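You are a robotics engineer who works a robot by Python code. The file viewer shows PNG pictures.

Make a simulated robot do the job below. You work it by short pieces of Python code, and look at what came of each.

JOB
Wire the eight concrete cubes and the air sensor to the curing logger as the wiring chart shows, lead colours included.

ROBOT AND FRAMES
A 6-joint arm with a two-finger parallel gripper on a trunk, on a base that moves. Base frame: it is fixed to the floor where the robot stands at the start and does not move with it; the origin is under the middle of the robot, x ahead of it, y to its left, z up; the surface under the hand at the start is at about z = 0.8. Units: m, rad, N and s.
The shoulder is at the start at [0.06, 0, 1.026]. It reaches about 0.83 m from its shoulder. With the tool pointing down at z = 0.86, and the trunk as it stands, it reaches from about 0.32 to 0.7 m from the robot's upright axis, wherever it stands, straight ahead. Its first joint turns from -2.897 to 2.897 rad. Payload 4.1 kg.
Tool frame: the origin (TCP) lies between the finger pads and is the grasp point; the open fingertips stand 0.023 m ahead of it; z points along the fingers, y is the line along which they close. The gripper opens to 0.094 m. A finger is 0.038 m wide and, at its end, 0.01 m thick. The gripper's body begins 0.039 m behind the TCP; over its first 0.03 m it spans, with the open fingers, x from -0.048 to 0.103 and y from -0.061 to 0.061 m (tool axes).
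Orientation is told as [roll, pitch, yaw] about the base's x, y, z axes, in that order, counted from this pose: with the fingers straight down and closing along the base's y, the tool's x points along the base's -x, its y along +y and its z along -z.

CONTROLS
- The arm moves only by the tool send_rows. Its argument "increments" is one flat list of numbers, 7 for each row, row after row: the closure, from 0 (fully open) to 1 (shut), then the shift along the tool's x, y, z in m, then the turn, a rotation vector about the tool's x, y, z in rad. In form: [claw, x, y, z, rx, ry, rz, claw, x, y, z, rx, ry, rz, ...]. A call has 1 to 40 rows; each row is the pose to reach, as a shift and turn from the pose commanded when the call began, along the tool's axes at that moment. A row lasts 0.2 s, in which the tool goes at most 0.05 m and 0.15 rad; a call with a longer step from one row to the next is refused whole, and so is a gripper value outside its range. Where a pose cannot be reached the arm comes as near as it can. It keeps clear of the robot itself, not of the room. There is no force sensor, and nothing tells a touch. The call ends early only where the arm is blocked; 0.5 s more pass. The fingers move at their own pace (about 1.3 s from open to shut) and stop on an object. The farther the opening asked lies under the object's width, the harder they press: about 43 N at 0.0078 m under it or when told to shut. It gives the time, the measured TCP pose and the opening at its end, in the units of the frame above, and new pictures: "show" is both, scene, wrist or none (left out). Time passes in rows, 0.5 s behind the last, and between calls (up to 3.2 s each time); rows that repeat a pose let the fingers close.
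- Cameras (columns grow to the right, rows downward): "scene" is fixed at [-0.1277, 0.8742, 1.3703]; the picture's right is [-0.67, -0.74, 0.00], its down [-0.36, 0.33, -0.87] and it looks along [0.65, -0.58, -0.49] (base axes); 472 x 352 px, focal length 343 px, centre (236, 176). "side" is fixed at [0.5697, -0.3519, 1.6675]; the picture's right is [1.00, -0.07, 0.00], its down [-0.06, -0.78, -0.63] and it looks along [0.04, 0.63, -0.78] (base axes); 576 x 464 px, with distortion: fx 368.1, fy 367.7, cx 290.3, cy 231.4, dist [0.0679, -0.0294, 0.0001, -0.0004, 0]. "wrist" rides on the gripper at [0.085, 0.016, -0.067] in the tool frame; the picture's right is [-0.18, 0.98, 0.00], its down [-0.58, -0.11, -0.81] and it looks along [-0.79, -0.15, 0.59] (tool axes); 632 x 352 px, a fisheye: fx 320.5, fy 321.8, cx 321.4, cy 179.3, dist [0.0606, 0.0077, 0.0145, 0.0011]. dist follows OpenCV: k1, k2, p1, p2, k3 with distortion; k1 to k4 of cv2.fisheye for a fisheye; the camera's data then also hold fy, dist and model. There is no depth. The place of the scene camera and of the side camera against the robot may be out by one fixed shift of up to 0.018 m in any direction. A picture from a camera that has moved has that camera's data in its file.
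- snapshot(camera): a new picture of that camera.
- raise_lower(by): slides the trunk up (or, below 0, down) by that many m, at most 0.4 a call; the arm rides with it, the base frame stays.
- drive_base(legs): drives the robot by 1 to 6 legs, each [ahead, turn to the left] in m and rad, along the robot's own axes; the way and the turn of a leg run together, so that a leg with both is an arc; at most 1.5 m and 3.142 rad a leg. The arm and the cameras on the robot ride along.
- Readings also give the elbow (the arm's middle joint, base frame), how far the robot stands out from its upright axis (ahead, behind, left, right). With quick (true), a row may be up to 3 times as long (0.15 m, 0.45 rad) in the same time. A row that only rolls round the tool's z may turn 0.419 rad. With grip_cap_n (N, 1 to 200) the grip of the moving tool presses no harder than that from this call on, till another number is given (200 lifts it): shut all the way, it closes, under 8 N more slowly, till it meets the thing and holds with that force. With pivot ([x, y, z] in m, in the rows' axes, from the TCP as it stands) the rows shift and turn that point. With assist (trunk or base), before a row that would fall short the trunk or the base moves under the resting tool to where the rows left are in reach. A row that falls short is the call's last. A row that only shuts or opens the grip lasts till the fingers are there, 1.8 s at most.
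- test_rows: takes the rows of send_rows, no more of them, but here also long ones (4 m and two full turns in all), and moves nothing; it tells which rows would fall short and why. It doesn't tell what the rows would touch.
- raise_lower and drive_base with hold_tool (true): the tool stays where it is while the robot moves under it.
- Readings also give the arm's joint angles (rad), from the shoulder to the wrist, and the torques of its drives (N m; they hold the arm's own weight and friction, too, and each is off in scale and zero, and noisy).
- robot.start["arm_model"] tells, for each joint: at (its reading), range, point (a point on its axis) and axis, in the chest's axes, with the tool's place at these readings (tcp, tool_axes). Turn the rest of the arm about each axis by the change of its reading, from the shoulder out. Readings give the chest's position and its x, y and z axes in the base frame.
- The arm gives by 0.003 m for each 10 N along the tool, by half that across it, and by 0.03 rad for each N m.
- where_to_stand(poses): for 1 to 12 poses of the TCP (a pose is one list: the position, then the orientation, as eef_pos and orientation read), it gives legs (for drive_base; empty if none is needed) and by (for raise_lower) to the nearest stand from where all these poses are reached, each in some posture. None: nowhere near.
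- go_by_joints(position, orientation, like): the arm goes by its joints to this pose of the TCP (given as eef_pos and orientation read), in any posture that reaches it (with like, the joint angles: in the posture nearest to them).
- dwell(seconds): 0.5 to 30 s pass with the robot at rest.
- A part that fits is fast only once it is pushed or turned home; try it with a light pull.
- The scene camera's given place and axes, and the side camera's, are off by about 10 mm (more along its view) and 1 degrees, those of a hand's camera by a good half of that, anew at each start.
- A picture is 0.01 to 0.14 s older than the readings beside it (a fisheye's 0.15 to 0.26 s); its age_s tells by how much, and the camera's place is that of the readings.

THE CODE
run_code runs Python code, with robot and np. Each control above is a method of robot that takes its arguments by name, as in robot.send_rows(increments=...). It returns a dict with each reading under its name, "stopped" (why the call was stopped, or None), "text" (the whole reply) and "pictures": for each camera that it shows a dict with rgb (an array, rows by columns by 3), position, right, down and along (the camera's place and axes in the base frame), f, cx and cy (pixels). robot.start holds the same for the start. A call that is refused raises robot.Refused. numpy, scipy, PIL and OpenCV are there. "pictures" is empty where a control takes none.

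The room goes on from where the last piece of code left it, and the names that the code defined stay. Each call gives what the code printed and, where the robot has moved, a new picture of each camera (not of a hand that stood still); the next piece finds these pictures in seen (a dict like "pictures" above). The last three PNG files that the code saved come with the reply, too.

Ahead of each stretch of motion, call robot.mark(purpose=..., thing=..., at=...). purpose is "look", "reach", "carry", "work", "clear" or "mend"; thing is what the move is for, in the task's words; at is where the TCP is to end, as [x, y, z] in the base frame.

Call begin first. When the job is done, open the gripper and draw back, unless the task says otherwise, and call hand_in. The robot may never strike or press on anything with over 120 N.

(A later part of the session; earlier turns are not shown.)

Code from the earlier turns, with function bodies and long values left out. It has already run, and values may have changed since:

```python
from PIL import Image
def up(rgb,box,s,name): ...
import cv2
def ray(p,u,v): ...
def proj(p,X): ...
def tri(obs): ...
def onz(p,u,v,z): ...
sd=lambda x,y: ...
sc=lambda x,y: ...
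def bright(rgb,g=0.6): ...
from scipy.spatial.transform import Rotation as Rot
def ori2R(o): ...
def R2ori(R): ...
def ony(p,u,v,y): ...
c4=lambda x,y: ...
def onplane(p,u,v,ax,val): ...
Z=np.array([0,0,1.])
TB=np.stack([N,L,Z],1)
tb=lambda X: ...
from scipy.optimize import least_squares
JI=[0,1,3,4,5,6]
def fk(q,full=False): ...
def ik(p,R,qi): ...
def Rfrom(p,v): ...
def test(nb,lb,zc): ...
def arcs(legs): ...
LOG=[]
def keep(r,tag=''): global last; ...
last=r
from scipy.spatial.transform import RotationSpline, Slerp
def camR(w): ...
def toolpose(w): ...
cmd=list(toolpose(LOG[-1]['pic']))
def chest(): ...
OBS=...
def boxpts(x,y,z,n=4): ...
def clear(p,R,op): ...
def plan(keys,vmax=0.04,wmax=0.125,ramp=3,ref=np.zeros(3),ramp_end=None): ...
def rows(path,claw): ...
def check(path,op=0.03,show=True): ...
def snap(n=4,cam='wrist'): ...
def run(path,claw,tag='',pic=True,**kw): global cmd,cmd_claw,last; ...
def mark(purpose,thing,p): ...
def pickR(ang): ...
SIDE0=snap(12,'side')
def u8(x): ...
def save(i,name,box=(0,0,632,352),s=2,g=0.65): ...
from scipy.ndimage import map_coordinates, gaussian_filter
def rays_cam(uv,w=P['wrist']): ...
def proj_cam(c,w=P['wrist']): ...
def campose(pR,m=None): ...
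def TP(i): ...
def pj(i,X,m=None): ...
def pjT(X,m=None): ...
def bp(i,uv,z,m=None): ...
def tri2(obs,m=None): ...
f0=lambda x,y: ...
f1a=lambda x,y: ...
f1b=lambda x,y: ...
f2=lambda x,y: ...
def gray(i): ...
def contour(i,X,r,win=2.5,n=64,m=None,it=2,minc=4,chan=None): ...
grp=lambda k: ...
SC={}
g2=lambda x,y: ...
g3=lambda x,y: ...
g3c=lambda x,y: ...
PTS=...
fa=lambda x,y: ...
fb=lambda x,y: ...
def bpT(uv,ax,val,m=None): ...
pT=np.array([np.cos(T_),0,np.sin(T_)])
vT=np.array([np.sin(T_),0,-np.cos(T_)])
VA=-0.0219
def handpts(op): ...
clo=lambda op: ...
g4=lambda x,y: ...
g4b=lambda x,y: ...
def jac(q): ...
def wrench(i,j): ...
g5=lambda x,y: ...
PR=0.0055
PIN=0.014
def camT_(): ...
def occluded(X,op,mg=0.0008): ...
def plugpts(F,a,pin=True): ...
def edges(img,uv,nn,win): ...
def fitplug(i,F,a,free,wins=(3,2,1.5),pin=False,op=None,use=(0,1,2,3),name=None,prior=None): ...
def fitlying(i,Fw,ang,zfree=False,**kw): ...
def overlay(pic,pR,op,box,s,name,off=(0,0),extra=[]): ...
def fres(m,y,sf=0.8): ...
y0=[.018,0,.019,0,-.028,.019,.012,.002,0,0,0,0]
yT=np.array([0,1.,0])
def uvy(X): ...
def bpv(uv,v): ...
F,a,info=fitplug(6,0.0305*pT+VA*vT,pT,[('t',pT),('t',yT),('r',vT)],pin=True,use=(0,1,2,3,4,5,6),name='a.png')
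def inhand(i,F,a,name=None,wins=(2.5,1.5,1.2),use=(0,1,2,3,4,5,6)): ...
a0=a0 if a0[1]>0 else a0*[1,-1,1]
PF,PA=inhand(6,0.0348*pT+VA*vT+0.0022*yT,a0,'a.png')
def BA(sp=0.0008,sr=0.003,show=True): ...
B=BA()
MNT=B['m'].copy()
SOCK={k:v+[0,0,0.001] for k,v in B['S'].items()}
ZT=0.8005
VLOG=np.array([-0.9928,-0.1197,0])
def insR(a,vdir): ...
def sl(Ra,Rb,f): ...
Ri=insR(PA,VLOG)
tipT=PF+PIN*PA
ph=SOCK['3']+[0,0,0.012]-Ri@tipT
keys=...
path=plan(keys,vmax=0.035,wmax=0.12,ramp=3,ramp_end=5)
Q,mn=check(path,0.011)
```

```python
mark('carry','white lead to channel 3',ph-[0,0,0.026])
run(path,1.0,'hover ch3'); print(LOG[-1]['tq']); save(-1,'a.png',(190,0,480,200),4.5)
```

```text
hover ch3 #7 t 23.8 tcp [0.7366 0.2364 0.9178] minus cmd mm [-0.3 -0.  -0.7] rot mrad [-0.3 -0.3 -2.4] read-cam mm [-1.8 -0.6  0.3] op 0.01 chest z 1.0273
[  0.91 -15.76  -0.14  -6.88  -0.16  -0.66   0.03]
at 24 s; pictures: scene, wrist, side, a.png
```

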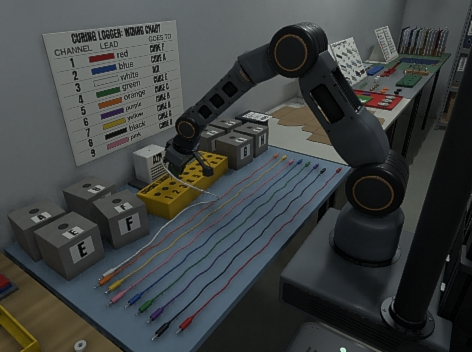

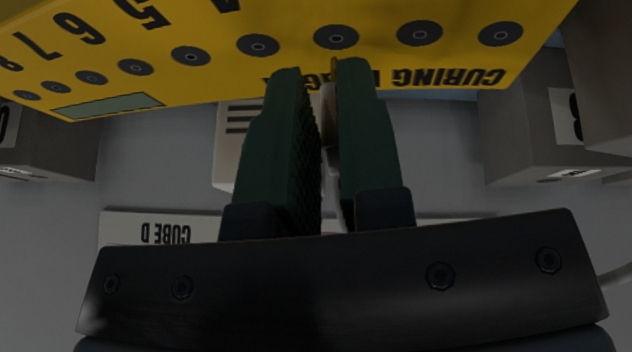

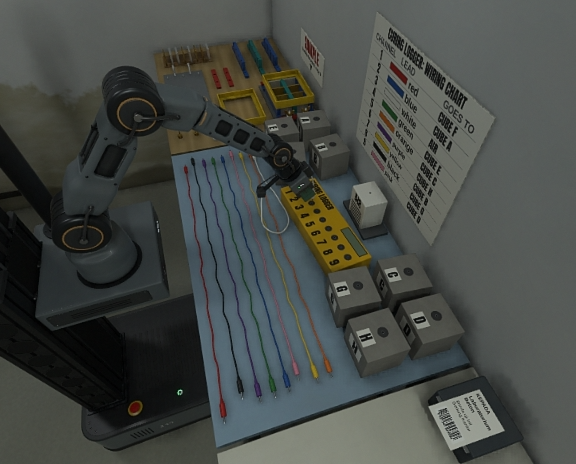

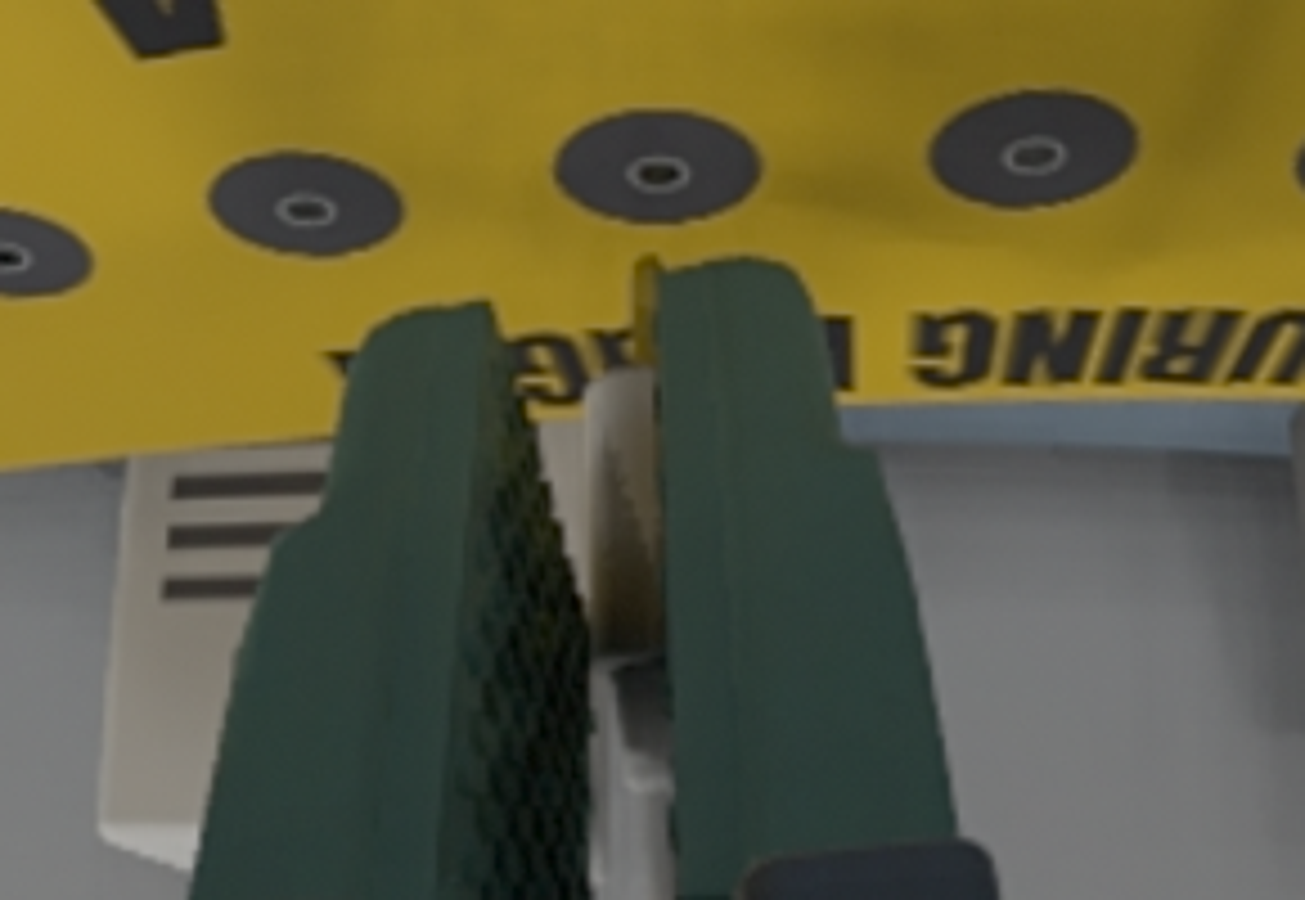

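```python
i=7
for k,uv in zip('123456789',[(501,34),(419,33),(336,37),(258,45),(191,56),(135,67),(92,77),(56,87),(26,95)]):
    pts,X,r=contour(i,bp(i,uv,.859)[0],0.0101,win=2.5,chan=(.5,.5,0)); SC[(k,i)]=pts; print(k,len(pts),X.round(4),round(r*1e3,2))
B=BA(); S_=np.array([B['S'][k] for k in '123456789']); print('pitch',(np.linalg.norm(np.diff(S_,axis=0),axis=1)*1e3).round(2))
MNT=B['m'].copy()
PF,PA=inhand(7,PF,PA,'a.png')
p,R=TP(7); d=B['d'][7]; p=p+d[:3]; R=Rot.from_rotvec(d[3:]).as_matrix()@R
print('socket - tip (table axes) mm',((B['S']['3']-(p+R@(PF+PIN*PA)))*1e3).round(2),'axis',R@PA)
print({k:round(float(np.sqrt((v**2).mean())),1) for k,v in B['res'].items() if k.endswith('_7')})
```

```text
1 63 [0.7535 0.3098 0.859 ] 10.02
2 62 [0.7577 0.2741 0.859 ] 10.0
3 64 [0.762  0.2384 0.859 ] 10.02
4 63 [0.7662 0.2029 0.859 ] 9.97
5 64 [0.7705 0.1673 0.859 ] 9.97
6 63 [0.7747 0.1319 0.859 ] 9.95
7 60 [0.7789 0.0965 0.859 ] 9.86
8 62 [0.783  0.0613 0.859 ] 9.83
9 53 [0.7872 0.026  0.859 ] 9.86
mount [ 73.76  12.9  -63.83   6.01   0.23   9.21] +- [0.53 0.19 0.61 1.46 1.87 1.7 ]
G [ 0.85851  0.89895  0.91     0.01014  0.01203  0.01    -0.1646 ] [8.500e-04 8.800e-04 1.000e-01 4.000e-05 5.000e-05 1.000e-02 2.188e-02] cost 158.3 2127
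0 [ 2.  -1.6 -0.5 -3.1 -1.4  1.3]; 1 [ 0.1 -0.3 -0.1 -4.2 -1.3 -1.1]; 2 [ 0.6  0.7  0.4  4.6  2.4 -1.6]; 3 [-0.3 -0.1  0.4 -2.1  0.7 -0.9]; 4 [ 0.6 -0.2 -0.4  1.5  0.4 -0.9]; 7 [-2.2  0.1 -0.2 -2.5  3.  -1.7]; 
{'1': [0.7512, 0.31, 0.8585], '2': [0.7555, 0.2742, 0.8585], '3': [0.7598, 0.2383, 0.8585], '4': [0.764, 0.2025, 0.8585], '5': [0.7683, 0.1667, 0.8585], '6': [0.7725, 0.1308, 0.8585], '7': [0.7768, 0.0951, 0.8585], '8': [0.781, 0.0593, 0.8585], '9': [0.7853, 0.0234, 0.8585], 'A': [0.8972, 0.5816, 0.899], 'C': [0.8928, -0.0851, 0.899], 'D': [0.8941, -0.2067, 0.899], 'F': [0.7634, 0.436, 0.899], 'G': [0.7602, -0.0839, 0.899], 'H': [0.7637, -0.2066, 0.899]}
pitch [36.1  36.1  36.09 36.07 36.1  36.03 35.98 36.18]
plug front u,v,y [ 32.98 -21.9    2.26] skew deg 5.2 tip [ 46.93 -21.9    3.53] {1: (12, -0.02), 2: (6, 0.1), 3: (2, -0.09), 5: (7, 0.0)}
socket - tip (table axes) mm [  3.64   0.41 -11.98] axis [-0.00204173 -0.00825425 -0.99996385]
{'s1_7': 0.3, 's2_7': 0.4, 's3_7': 0.4, 's4_7': 0.4, 's5_7': 0.4, 's6_7': 0.3, 's7_7': 0.3, 's8_7': 0.3, 's9_7': 0.3}
at 24 s; pictures: a.png
```

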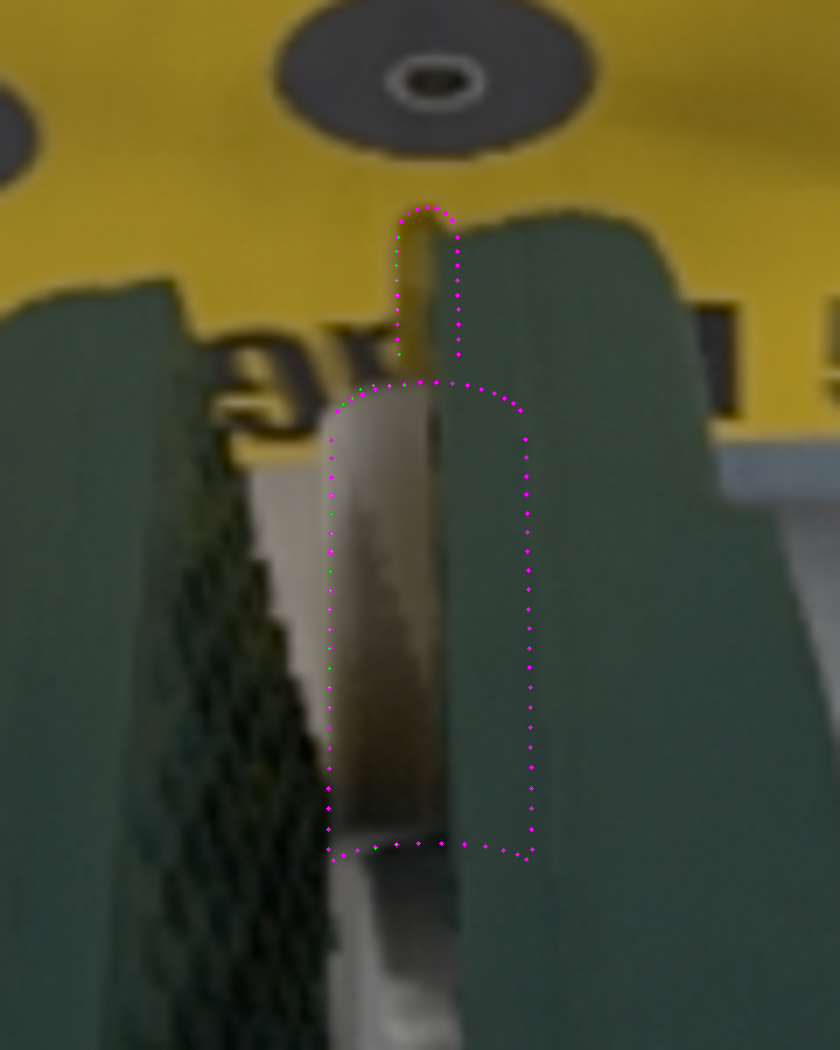

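```python
def prof(i,F,a,us,ph=-0.45):
    c,_=camT_(); e=F-c; e=e-a*(e@a); e/=np.linalg.norm(e); n=np.cross(a,e); n=n if n[1]>0 else -n
    out=[]
    for p_ in np.linspace(ph-.15,ph+.15,5):
        X=F+us[:,None]*a+PR*(np.sin(p_)*n-np.cos(p_)*e); uv=pjT(X); out.append(map_coordinates(gray(i),[uv[:,1],uv[:,0]],order=3))
    return np.mean(out,0)
us=np.arange(-29,-22.9,.5)*1e-3; uf=np.arange(-3,3.1,.5)*1e-3
np.set_printoptions(linewidth=200,suppress=True)
print((us*1e3),(uf*1e3))
for i in (6,7): print(i,prof(i,PF,PA,us).round(0),prof(i,PF,PA,uf).round(0))
for i,F0 in [(4,bp(4,g4(572,318),.8055)[0]),(5,bp(5,g5(592,350),.8055)[0])]:
    Fw,an,F,info=fitlying(i,F0,-np.pi/2,False); a=TP(i)[1].T@[np.cos(an),np.sin(an),0]; print(i,uvy(F)*1e3,info); print(prof(i,F,a,us).round(0),prof(i,F,a,uf).round(0))
sd1=snap(12,'side'); up(bright(sd1['rgb']),(265,160,345,230),13,'a.png'); sc1=snap(12,'scene'); up(bright(sc1['rgb']),(140,135,230,205),12,'b.png')
```

```text
[-29.  -28.5 -28.  -27.5 -27.  -26.5 -26.  -25.5 -25.  -24.5 -24.  -23.5 -23. ] [-3.  -2.5 -2.  -1.5 -1.  -0.5  0.   0.5  1.   1.5  2.   2.5  3. ]
6 [42. 41. 41. 42. 42. 44. 47. 46. 38. 44. 47. 47. 48.] [98. 98. 97. 97. 97. 99. 97. 78. 59. 57. 58. 59. 60.]
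7 [20. 17. 15. 12.  9.  7. 14. 20. 10.  5.  6.  6.  6.] [51. 53. 53. 54. 54. 52. 40. 25. 23. 30. 37. 39. 23.]
4 [[ 26.84461472 -48.62605836   6.99965268]] {0: (14, 0.28), 1: (22, -0.16), 2: (9, -0.25), 3: (12, 0.12)}
[63. 62. 63. 65. 61. 49. 67. 89. 94. 94. 94. 95. 96.] [118. 118. 118. 118. 118. 109.  74.  55.  58.  60.  58.  59.  62.]
5 [[ 27.77861296 -24.15341098   8.00143645]] {0: (8, 1.31), 1: (21, -0.05), 2: (8, -0.07), 3: (11, -0.02)}
[ 74.  72.  71.  69.  62.  54.  76. 100. 104. 105. 107. 108. 109.] [107. 107. 107. 107. 111.  96.  68.  56.  57.  59.  60.  60.  59.]
at 24 s; pictures: a.png, b.png
```

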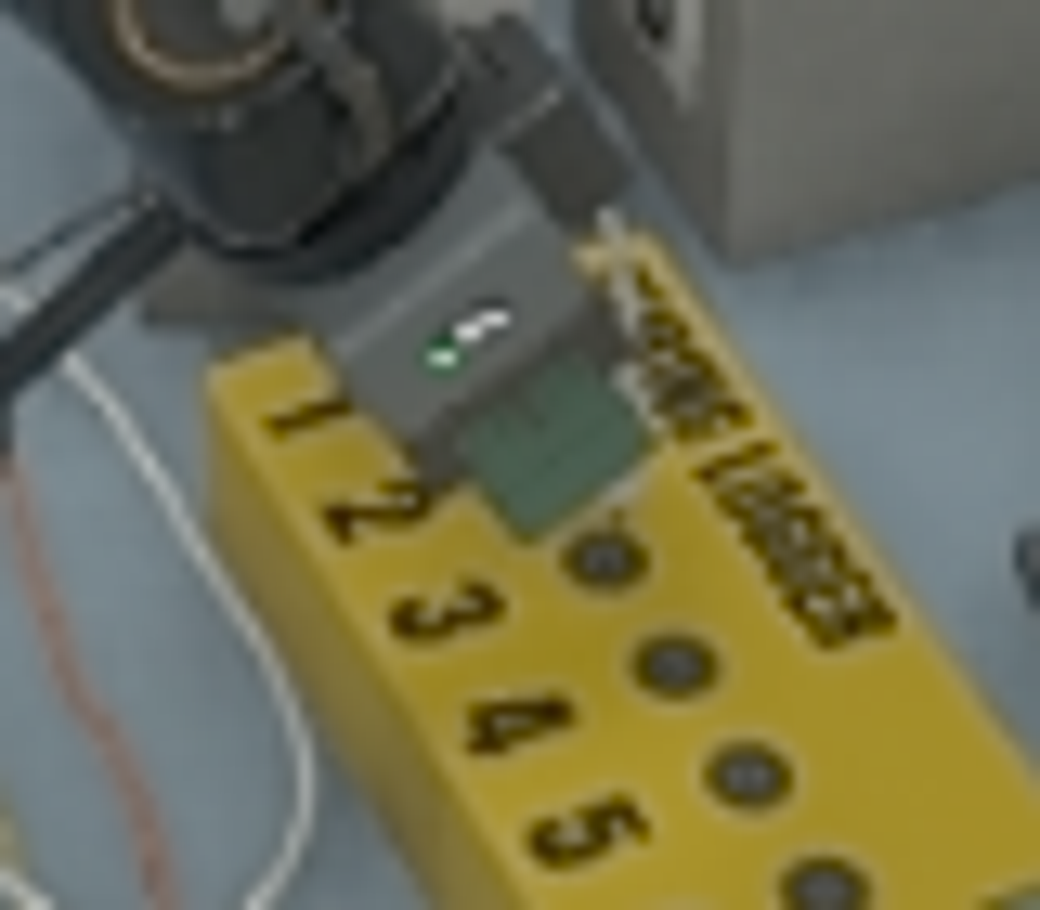

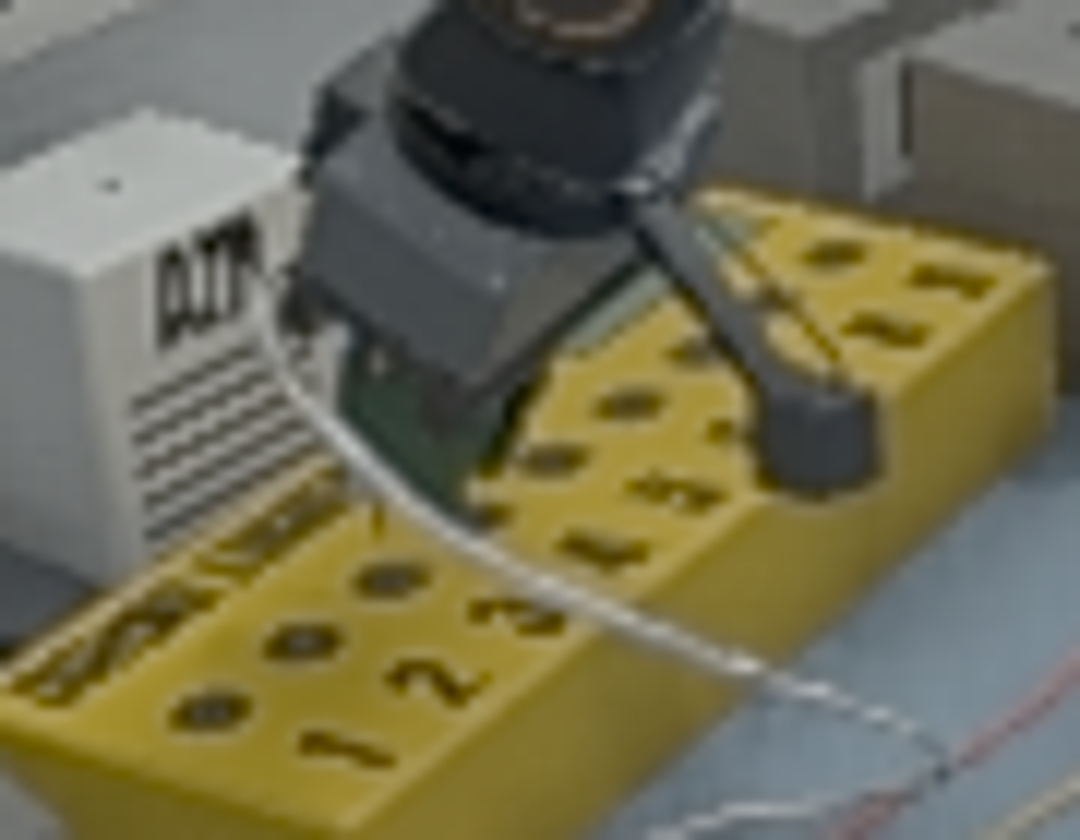

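```python
c_,_=camT_()
def rescale(F,a,v):   # slide the plug along the line of sight to depth v
    s=(v-c_@vT)/(F@vT-c_@vT); return c_+(F-c_)*s
PF=rescale(PF,PA,-0.0248); PF,PA=inhand(7,PF,PA)
S3=R.T@(B['S']['3']-p); S3=c_+(S3-c_)*36/36.08
off=R@(S3-(PF+PIN*PA)); print((off*1e3).round(2))
mark('work','white lead into channel 3',cmd[0]+off-[0,0,0.014])
t1=cmd[0]+[off[0],off[1],off[2]+0.004]; t2=cmd[0]+off-[0,0,0.003]
run([(t1,cmd[1]),((t1+t2)/2,cmd[1]),(t2,cmd[1])],1.0,'mouth ch3'); print(LOG[-1]['tq'],wrench(-2,-1)); save(-1,'a.png',(260,10,420,130),8)
```

```text
plug front u,v,y [ 34.6  -24.8    1.93] skew deg 5.42 tip [ 48.54 -24.8    3.25] {1: (12, -0.01), 2: (7, -0.16), 3: (5, 0.01), 5: (7, 0.03)}
[  0.44   0.52 -10.22]
mouth ch3 #8 t 24.7 tcp [0.7363 0.2368 0.907 ] minus cmd mm [-1.1 -0.2  1.8] rot mrad [-1.  -3.8 -2.5] read-cam mm [-1.4 -1.6 -0.4] op 0.01 chest z 1.0274
[  0.05 -13.78  -0.07  -5.5    0.02  -0.44  -0.05] (array([ 0.44066602, -1.02178107,  3.44926753]), array([-0.37778263, -0.08532068, -0.28421157]))
at 25 s; pictures: scene, wrist, side, a.png
```

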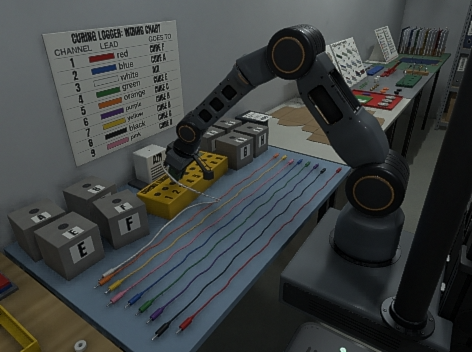

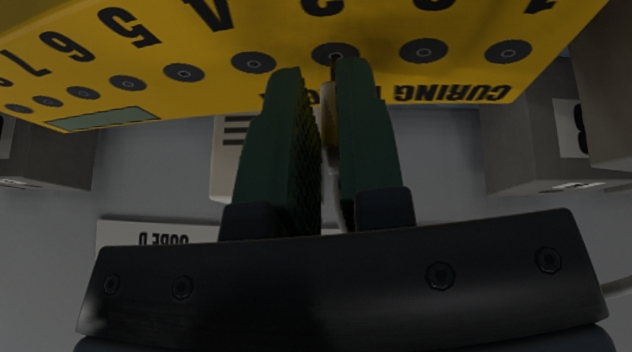

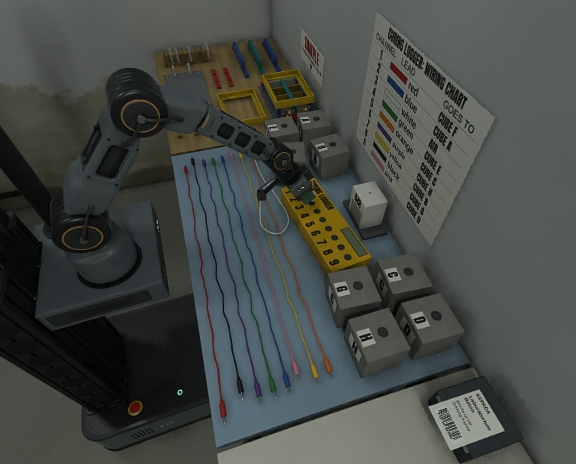

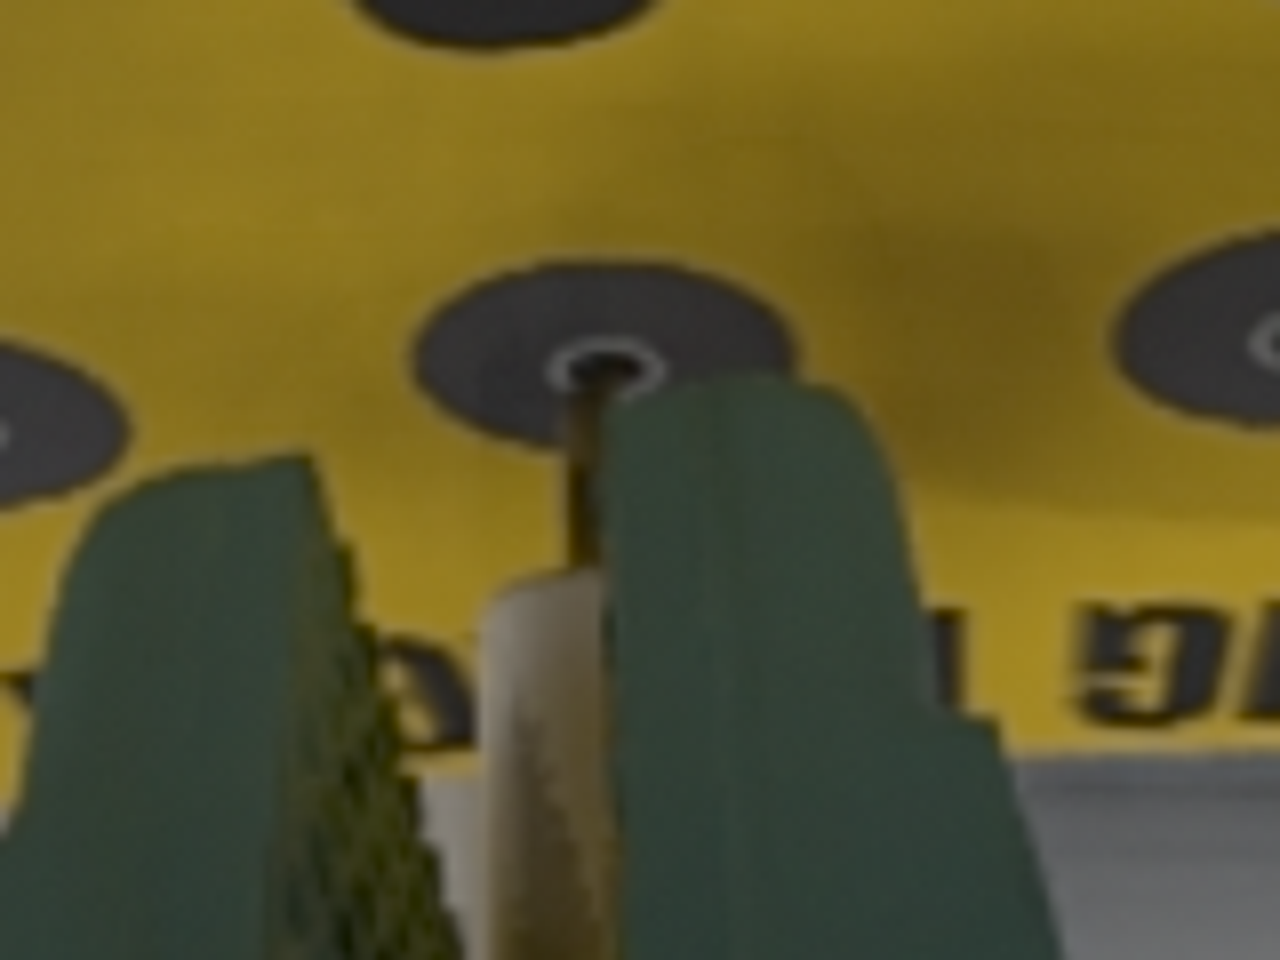

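```python
rowdir=np.linalg.svd(S_-S_.mean(0))[2][0]; rowdir*=np.sign(rowdir[1])
SOCK={k:v.copy() for k,v in B['S'].items()}
for j,k in enumerate('123456789'): SOCK[k]=S_[2]+rowdir*0.036*(2-j)
RAD={'log':B['G'][3]*36/36.08,'cube':B['G'][4]*36/36.08}; EB=B['G'][6]; print(RAD,EB,rowdir)
def sockfit(i,keys,op=None,name=None,wins=(4,2,1.5),d0=None,sr=0.003,sp=0.005,mask=None,chan=None):
    """refine the tool pose of picture i against mapped socket discs; returns p,R"""
    p0,R0_=TP(i); op=LOG[i]['op'] if op is None else op; img=LOG[i]['pic']['rgb'].astype(float)
    a=np.arange(72)*2*np.pi/72; U=np.stack([np.cos(a),np.sin(a),0*a],1); Tn=np.stack([-np.sin(a),np.cos(a),0*a],1)
    X=np.vstack([SOCK[k]+RAD[grp(k)]*U for k in keys]); T=np.tile(Tn,(len(keys),1)); Cn=np.repeat([SOCK[k] for k in keys],72,0); Lb=np.repeat(np.arange(len(keys)),72)
    pose=lambda x:(p0+x[:3]*1e-3,Rot.from_rotvec(x[3:]*1e-3).as_matrix()@R0_)
    def pr(x,X): p,R=pose(x); return pjT((X-p)@R)
    x=np.zeros(6) if d0 is None else np.r_[np.array(d0)*1e3,0,0,0]
    g=img@np.array(chan if chan is not None else ((.5,.5,0) if keys[0].isdigit() else (1/3,)*3))
    for win in wins:
        uv=pr(x,X); t=pr(x,X+1e-4*T)-uv; t/=np.linalg.norm(t,axis=1)[:,None]; nn=np.stack([t[:,1],-t[:,0]],1); nn*=np.sign(((uv-pr(x,Cn))*nn).sum(1))[:,None]
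        s=np.arange(-win-1,win+1.01,.1); q=uv[:,None]+s[None,:,None]*nn[:,None]
        v=map_coordinates(g,[q[...,1],q[...,0]],order=1,mode='nearest'); d=(np.gradient(gaussian_filter(v,(0,5),mode='nearest'),axis=1)*10)[:,10:-10]; s=s[10:-10]
        j=d.argmax(1); ok=(j>0)&(j<len(s)-1); j=np.clip(j,1,len(s)-2); k=np.arange(len(j)); o=s[j]+.05*(d[k,j-1]-d[k,j+1])/np.minimum(d[k,j-1]-2*d[k,j]+d[k,j+1],-1e-9)
        p,R=pose(x); ok&=(d[k,j]>0.4*np.percentile(d[k,j],70))&~occluded((X-p)@R,op,0.0012)&(uv.min(1)>2)&(uv[:,0]<629)&(uv[:,1]<349)
        if mask is not None: ok&=mask(uv)
        tg=uv+(o-EB)[:,None]*nn
        f=least_squares(lambda x:np.r_[((pr(x,X)-tg)*nn).sum(1)[ok]/0.3,x[:3]/(sp*1e3),x[3:]/(sr*1e3)],x,loss='cauchy'); x=f.x
    rr=f.fun[:ok.sum()]*.3; p,R=pose(x)
    print(' sockfit #%d'%i,'d',x.round(1),{keys[l]:(int((Lb[ok]==l).sum()),round(float(np.median(abs(rr[Lb[ok]==l]))),2)) for l in np.unique(Lb[ok])})
    if name:
        c=pr(x,SOCK[keys[0]][None])[0]; x0=int(np.clip(c[0]-80,0,472)); y0_=int(np.clip(c[1]-45,0,232)); s=7
        im=np.array(Image.fromarray(bright(np.clip(img,0,255),.6)).crop((x0,y0_,x0+160,y0_+120)).resize((160*s,120*s),Image.BICUBIC))
        for q in pr(x,X): cv2.circle(im,tuple(((q-[x0,y0_]+.5)*s).astype(int).tolist()),1,(255,0,255),-1)
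        for q in tg[ok]: cv2.circle(im,tuple(((q-[x0,y0_]+.5)*s).astype(int).tolist()),1,(0,255,0),-1)
        if PF is not None:
            for q in pjT(plugpts(PF,PA)[0]): cv2.circle(im,tuple(((q-[x0,y0_]+.5)*s).astype(int).tolist()),1,(0,255,255),-1)
        Image.fromarray(im).save(name)
    return p,R
for i in (7,8):
    p,R=sockfit(i,list('312456'),name='a.png'); F,a=inhand(i,PF,PA); print('socket-tip',((SOCK['3']-p-R@(F+PIN*a))*1e3).round(2),'pose-cmd',((p-LOG[i]['cmd'][0])*1e3).round(2))
```

```text
{'log': np.float64(0.010116132591526113), 'cube': np.float64(0.012004915178046392)} -0.16459777276658485 [-0.11804038  0.9930088  -0.        ]
 sockfit #7 d [-1.9  0.1 -0.4 -2.4  2.5 -1.9] {'3': (72, 0.08), '1': (72, 0.06), '2': (72, 0.1), '4': (72, 0.12), '5': (72, 0.09), '6': (72, 0.1)}
plug front u,v,y [ 34.6  -24.8    1.93] skew deg 5.42 tip [ 48.54 -24.8    3.25] {1: (12, -0.01), 2: (7, -0.16), 3: (5, 0.01), 5: (7, 0.03)}
socket-tip [  0.39   0.52 -10.2 ] pose-cmd [-2.27  0.08 -1.06]
 sockfit #8 d [ 1.5 -0.2 -0.7 -0.2  0.9 -0. ] {'3': (46, 0.07), '1': (72, 0.08), '2': (72, 0.07), '4': (60, 0.1), '5': (72, 0.13), '6': (72, 0.1)}
plug front u,v,y [ 35.05 -24.8    2.02] skew deg 5.62 tip [ 48.99 -24.8    3.39] {1: (9, 0.02), 2: (6, 0.13), 3: (3, -0.25), 5: (9, -0.01)}
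socket-tip [-2.97  0.25  1.2 ] pose-cmd [ 0.41 -0.38  1.09]
at 25 s; pictures: a.png
```

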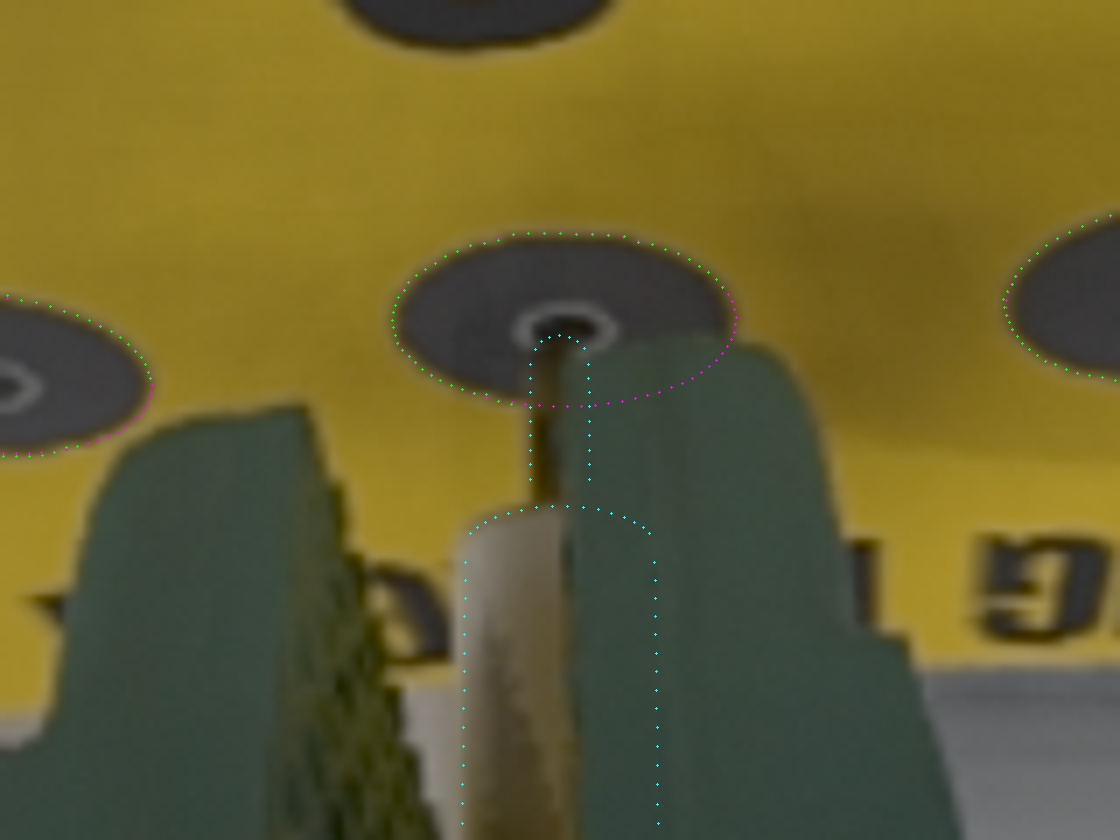

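```python
sd2=snap(12,'side'); sc2=snap(12,'scene')
def shift(a,b,box,init=(0,0)):
    x0,y0,x1,y1=box; A=gaussian_filter(a['rgb'].astype(float).mean(2),.7); Bm=gaussian_filter(b['rgb'].astype(float).mean(2),.7); yy,xx=np.mgrid[y0:y1,x0:x1]
    f=least_squares(lambda d:(map_coordinates(Bm,[yy+d[1],xx+d[0]],order=3)*d[2]+d[3]-A[y0:y1,x0:x1]).ravel(),[init[0]+.01,init[1]+.01,1,0],loss='soft_l1',f_scale=3,diff_step=1e-3); return f.x[:2].round(2)
print('logger side 0->1',shift(SIDE0,sd1,(322,235,368,268)),'1->2',shift(sd1,sd2,(322,235,368,268)))
print('logger side left end 1->2',shift(sd1,sd2,(318,205,335,228)))
print('hand side 1->2',shift(sd1,sd2,(292,178,308,192),(0,3)))
p1=np.array([0.7366,0.2364,0.9178])+TP(7)[1]@[0,-.045,-.06]
print('expected for (0,0,-11),(3,0,0)',proj(sd1,TB@(p1+[0.0004,0.0005,-.011]))-proj(sd1,TB@p1),proj(sd1,TB@(p1+[0.003,0,0]))-proj(sd1,TB@p1))
print([ (e['q'].tolist(),tb(e['pos']).round(4).tolist()) for e in LOG[7:9]])
cp,cR=chest()
for i in (7,8): print('fk',(cR@fk(LOG[i]['q'][JI])[0]+cp-LOG[i]['cmd'][0])*1e3)
save(7,'a.png');save(8,'b.png'); up(bright(sd2['rgb']),(265,160,345,230),13,'c.png')
```

```text
logger side 0->1 [ 0.01 -0.02] 1->2 [-0. -0.]
logger side left end 1->2 [-0.02  0.  ]
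hand side 1->2 [0.42 2.83]
expected for (0,0,-11),(3,0,0) [[-0.01423212  2.78910424]] [[ 1.06360003 -0.23821159]]
[([-0.075, 0.546, 0.0, 1.759, -0.213, 0.37, 0.136], [0.7348, 0.2358, 0.9181]), ([-0.073, 0.567, 0.0, 1.765, -0.227, 0.342, 0.15], [0.7349, 0.2352, 0.9066])]
fk [-1.69544809 -1.03275499  1.49785279]
fk [-2.13310503 -2.47773772  3.38255488]
at 25 s; pictures: a.png, b.png, c.png
```

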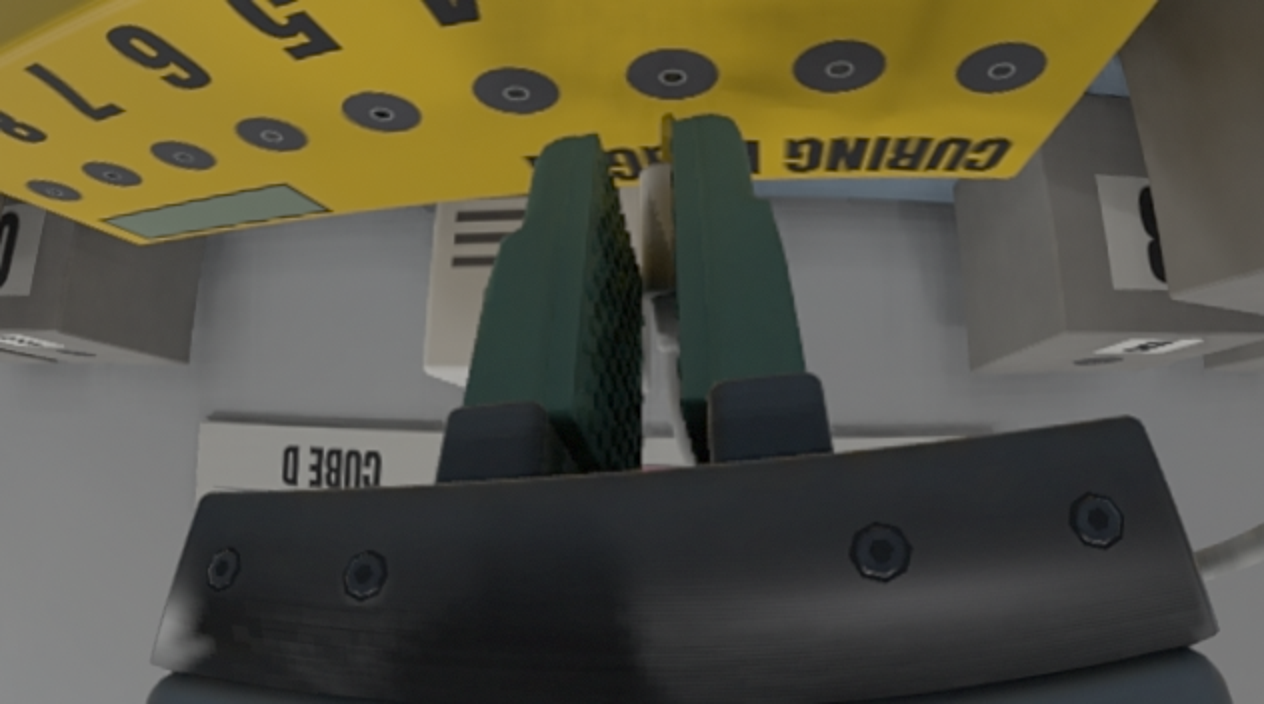

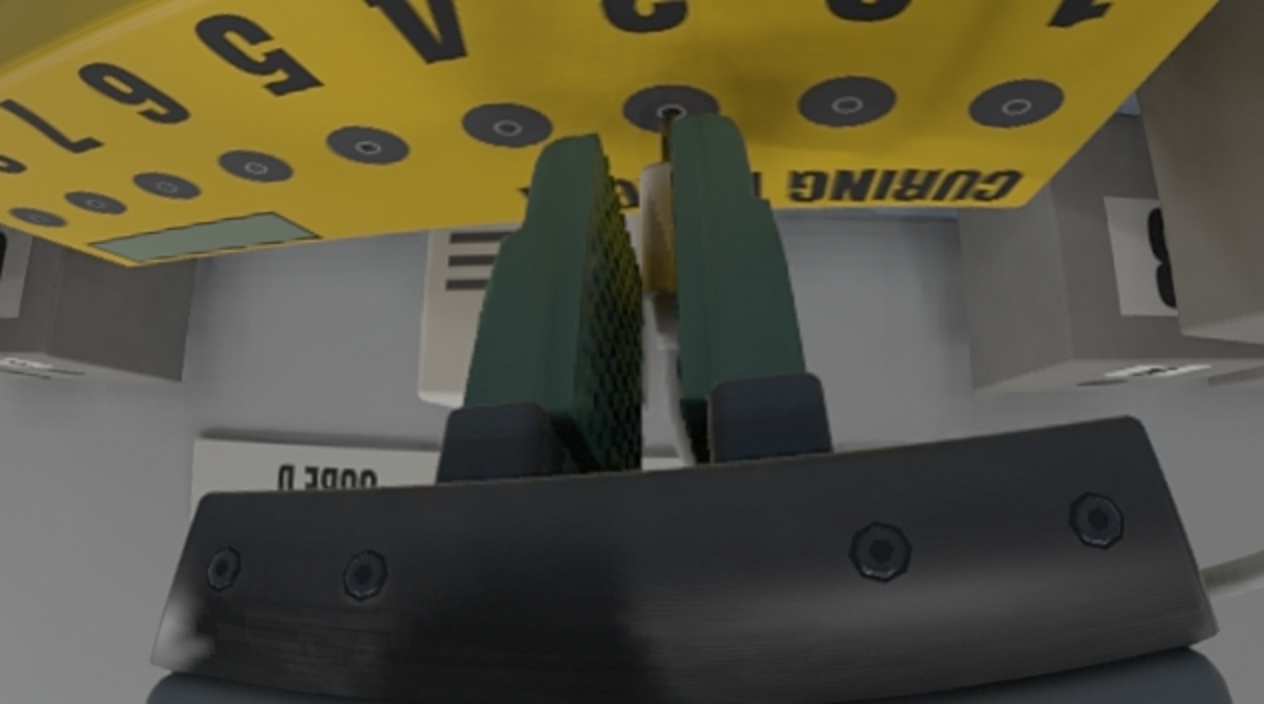

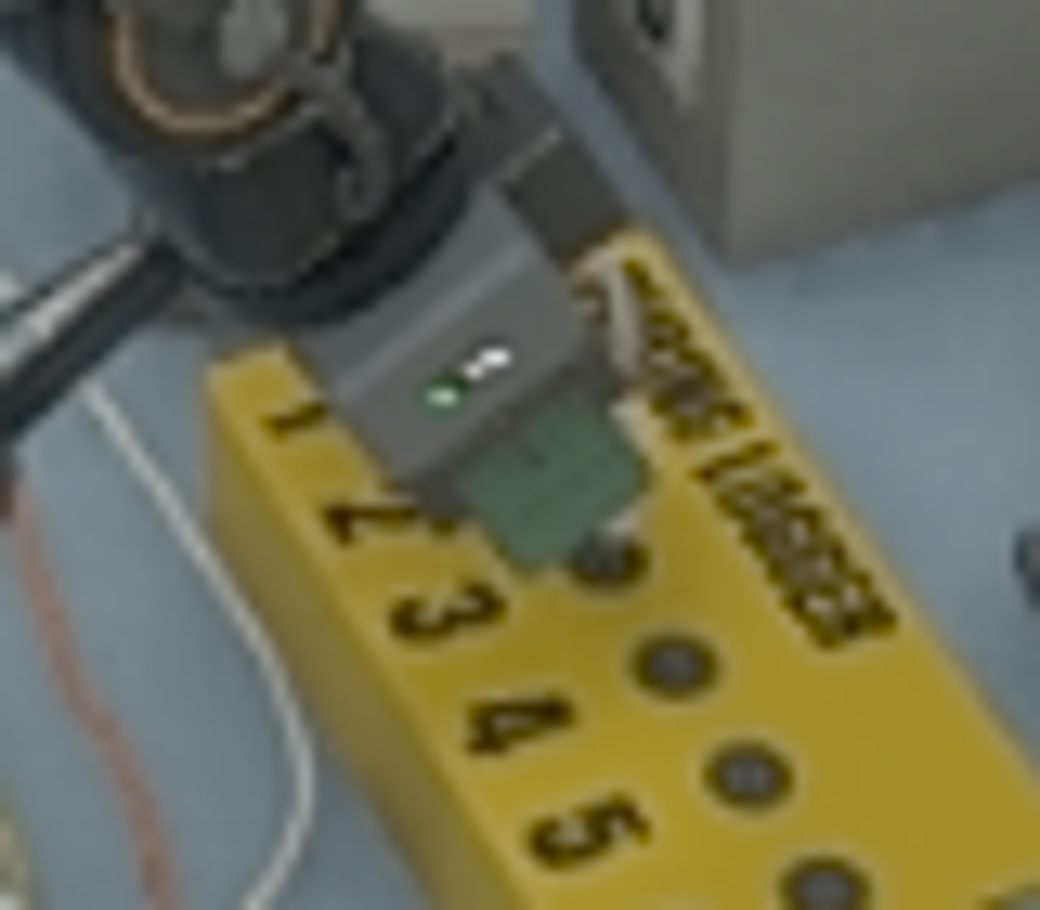

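```python
def relook(tag=''):
    w=snap(); e=dict(LOG[-1]); e['pic']=w; e['tag']=tag or e['tag']+' (settled)'; LOG.append(e); return len(LOG)-1
i=relook(); print(LOG[8]['pic']['position'],LOG[i]['pic']['position'],LOG[8]['pic']['age_s'],LOG[i]['pic']['age_s'])
p,R=sockfit(i,list('312456'),name='a.png'); F,a=inhand(i,PF,PA); print('socket-tip',((SOCK['3']-p-R@(F+PIN*a))*1e3).round(2),'pose-cmd',((p-LOG[i]['cmd'][0])*1e3).round(2))
print(shift(LOG[8]['pic'],LOG[i]['pic'],(400,30,540,70)),shift(LOG[8]['pic'],seen['wrist'],(400,30,540,70)))
```

```text
[0.555  0.3819 0.9261] [0.555  0.3819 0.9261] 0.213 0.213
 sockfit #9 d [ 1.5 -0.2 -0.7 -0.2  0.7 -0.1] {'3': (46, 0.08), '1': (72, 0.08), '2': (72, 0.07), '4': (60, 0.1), '5': (72, 0.14), '6': (72, 0.1)}
plug front u,v,y [ 35.04 -24.8    2.02] skew deg 5.62 tip [ 48.97 -24.8    3.4 ] {1: (9, 0.02), 2: (6, 0.17), 3: (2, -0.2), 5: (9, -0.0)}
socket-tip [-2.97  0.24  1.19] pose-cmd [ 0.4  -0.37  1.09]
[-0. -0.] [ 0. -0.]
at 25 s; pictures: a.png
```

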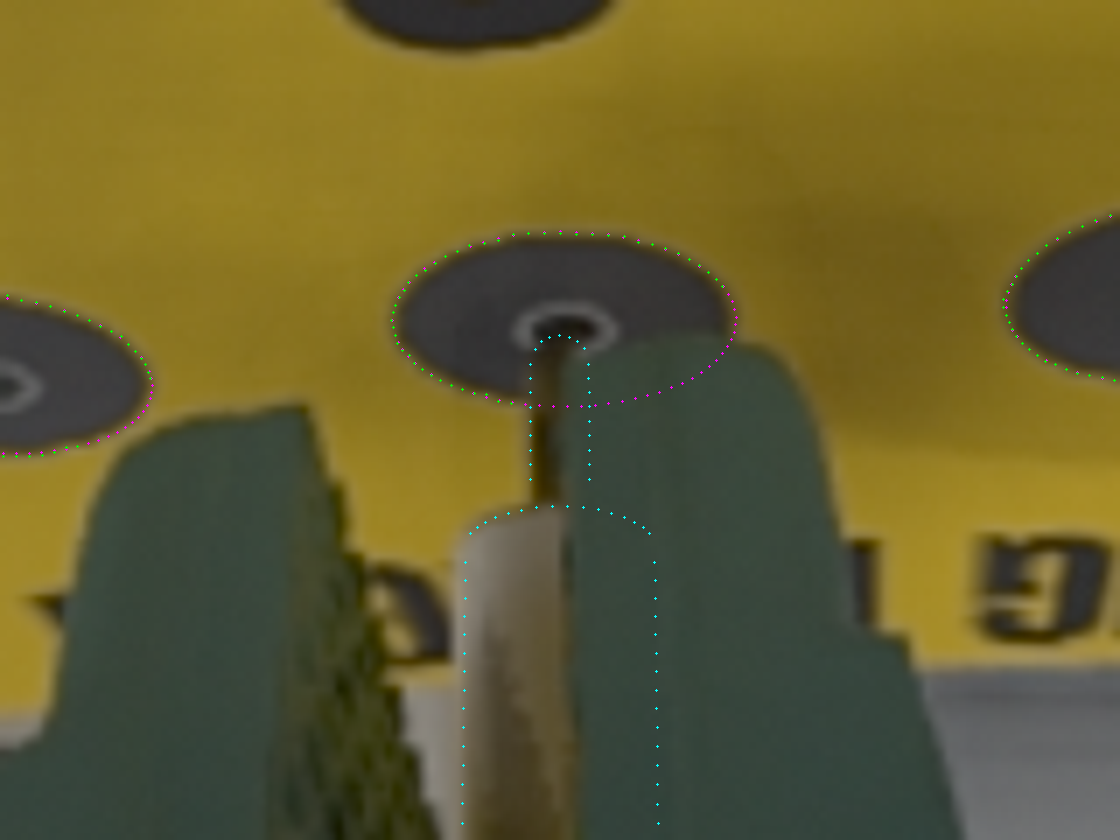

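```python
def dwell(t=0.5,tag='rest'):
    global last
    r=robot.dwell(seconds=t); last=r; w=snap()
    LOG.append(dict(tag=tag,pic=w,pos=np.array(r['eef_pos']),ori=np.array(r['orientation']),op=r['opening'],cmd=(cmd[0].copy(),cmd[1].copy()),tq=np.array(r['joint torques']),q=np.array(r['joint angles'])))
    p,R=toolpose(w); print(tag,'#%d'%(len(LOG)-1),'t',r['clock'],'minus cmd mm',((p-cmd[0])*1e3).round(1),'read-cmd',((tb(r['eef_pos'])-cmd[0])*1e3).round(1),'tq',r['joint torques']); return len(LOG)-1
i=dwell()
p,R=sockfit(i,list('312456'),name='a.png'); F,a=inhand(i,PF,PA); print('socket-tip',((SOCK['3']-p-R@(F+PIN*a))*1e3).round(2),'pose-cmd',((p-LOG[i]['cmd'][0])*1e3).round(2)); print(wrench(7,i))
```

```text
rest #10 t 25.2 minus cmd mm [-1.2 -0.2  1.8] read-cmd [-2.5 -1.7  1.4] tq [0.57, -13.39, -0.2, -5.78, 0.01, -0.38, -0.05]
 sockfit #10 d [ 1.5 -0.1 -0.8 -0.7 -0.5 -1.1] {'3': (46, 0.08), '1': (72, 0.09), '2': (72, 0.08), '4': (60, 0.09), '5': (72, 0.12), '6': (72, 0.11)}
plug front u,v,y [ 35.07 -24.8    2.02] skew deg 5.62 tip [ 49.  -24.8   3.4] {1: (9, -0.01), 2: (6, 0.11), 3: (3, -0.37), 5: (9, -0.02)}
socket-tip [-2.96  0.23  1.24] pose-cmd [ 0.29 -0.28  1.02]
(array([-1.96428543, -0.18124483,  3.98122159]), array([-0.46774861, -0.47054473, -0.31821315]))
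at 25 s; pictures: scene, wrist, side, a.png
```

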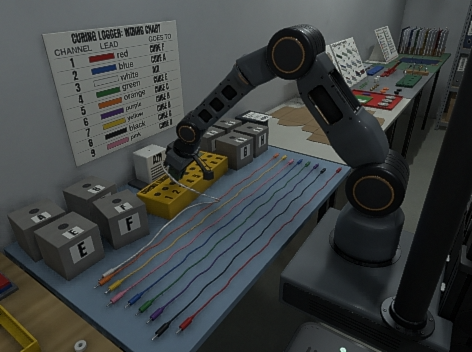

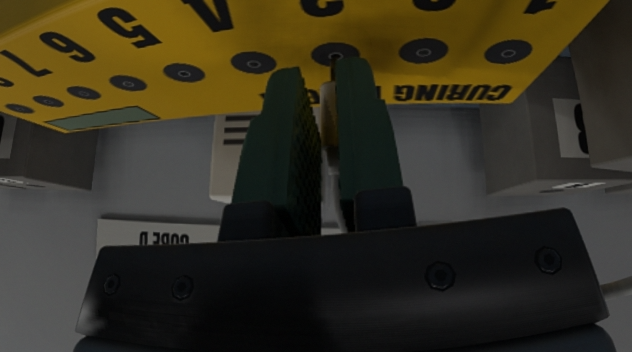

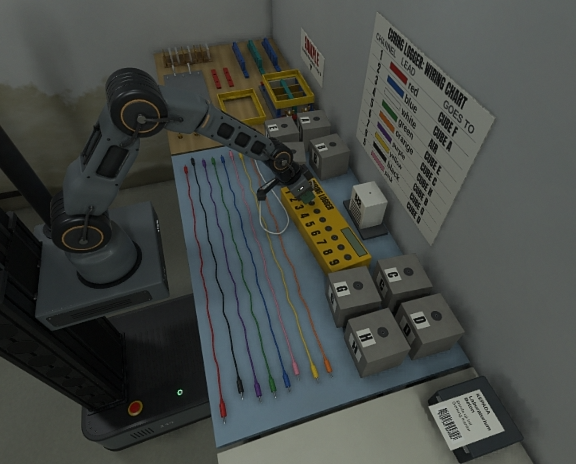

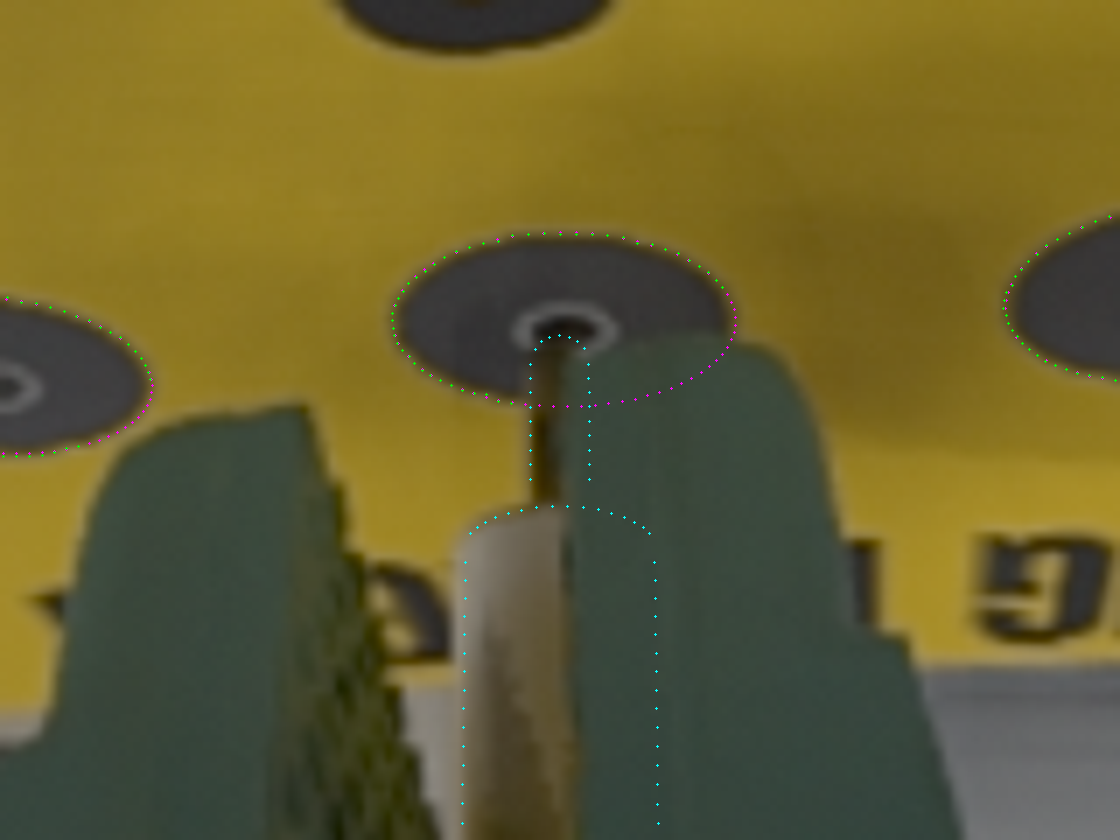

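```python
t1=cmd[0]+0.0017*VLOG+[0,0.0002,0.0005]; t2=t1-[0,0,0.0035]
run([(t1,cmd[1]),(t1-[0,0,.002],cmd[1]),(t2,cmd[1]),(t2,cmd[1])],1.0,'enter ch3'); i=len(LOG)-1
p,R=sockfit(i,list('312456'),name='a.png'); F,a=inhand(i,PF,PA); print('socket-tip',((SOCK['3']-p-R@(F+PIN*a))*1e3).round(2),'pose-cmd',((p-LOG[i]['cmd'][0])*1e3).round(2)); print(wrench(7,i))
```

```text
enter ch3 #11 t 26.1 tcp [0.7345 0.2384 0.9035] minus cmd mm [-1.2  1.4  1.3] rot mrad [ 3.1 -2.1 -1.7] read-cam mm [-2.4 -0.8  0.5] op 0.01 chest z 1.0273
 sockfit #11 d [ 1.7 -1.  -1.1 -4.   0.7 -1.5] {'3': (35, 0.08), '1': (72, 0.1), '2': (72, 0.1), '4': (52, 0.14), '5': (72, 0.12), '6': (72, 0.1)}
plug front u,v,y [ 34.5  -24.8    1.96] skew deg 5.58 tip [ 48.44 -24.8    3.33] {1: (8, 0.01), 2: (6, 1.06), 3: (3, -0.16), 5: (8, 0.05)}
socket-tip [-1.34 -0.5   4.6 ] pose-cmd [0.54 0.4  0.18]
(array([-1.60975718,  0.34387306,  4.31148241]), array([ 0.17621201, -0.00005878,  0.06881471]))
at 26 s; pictures: scene, wrist, side, a.png
```

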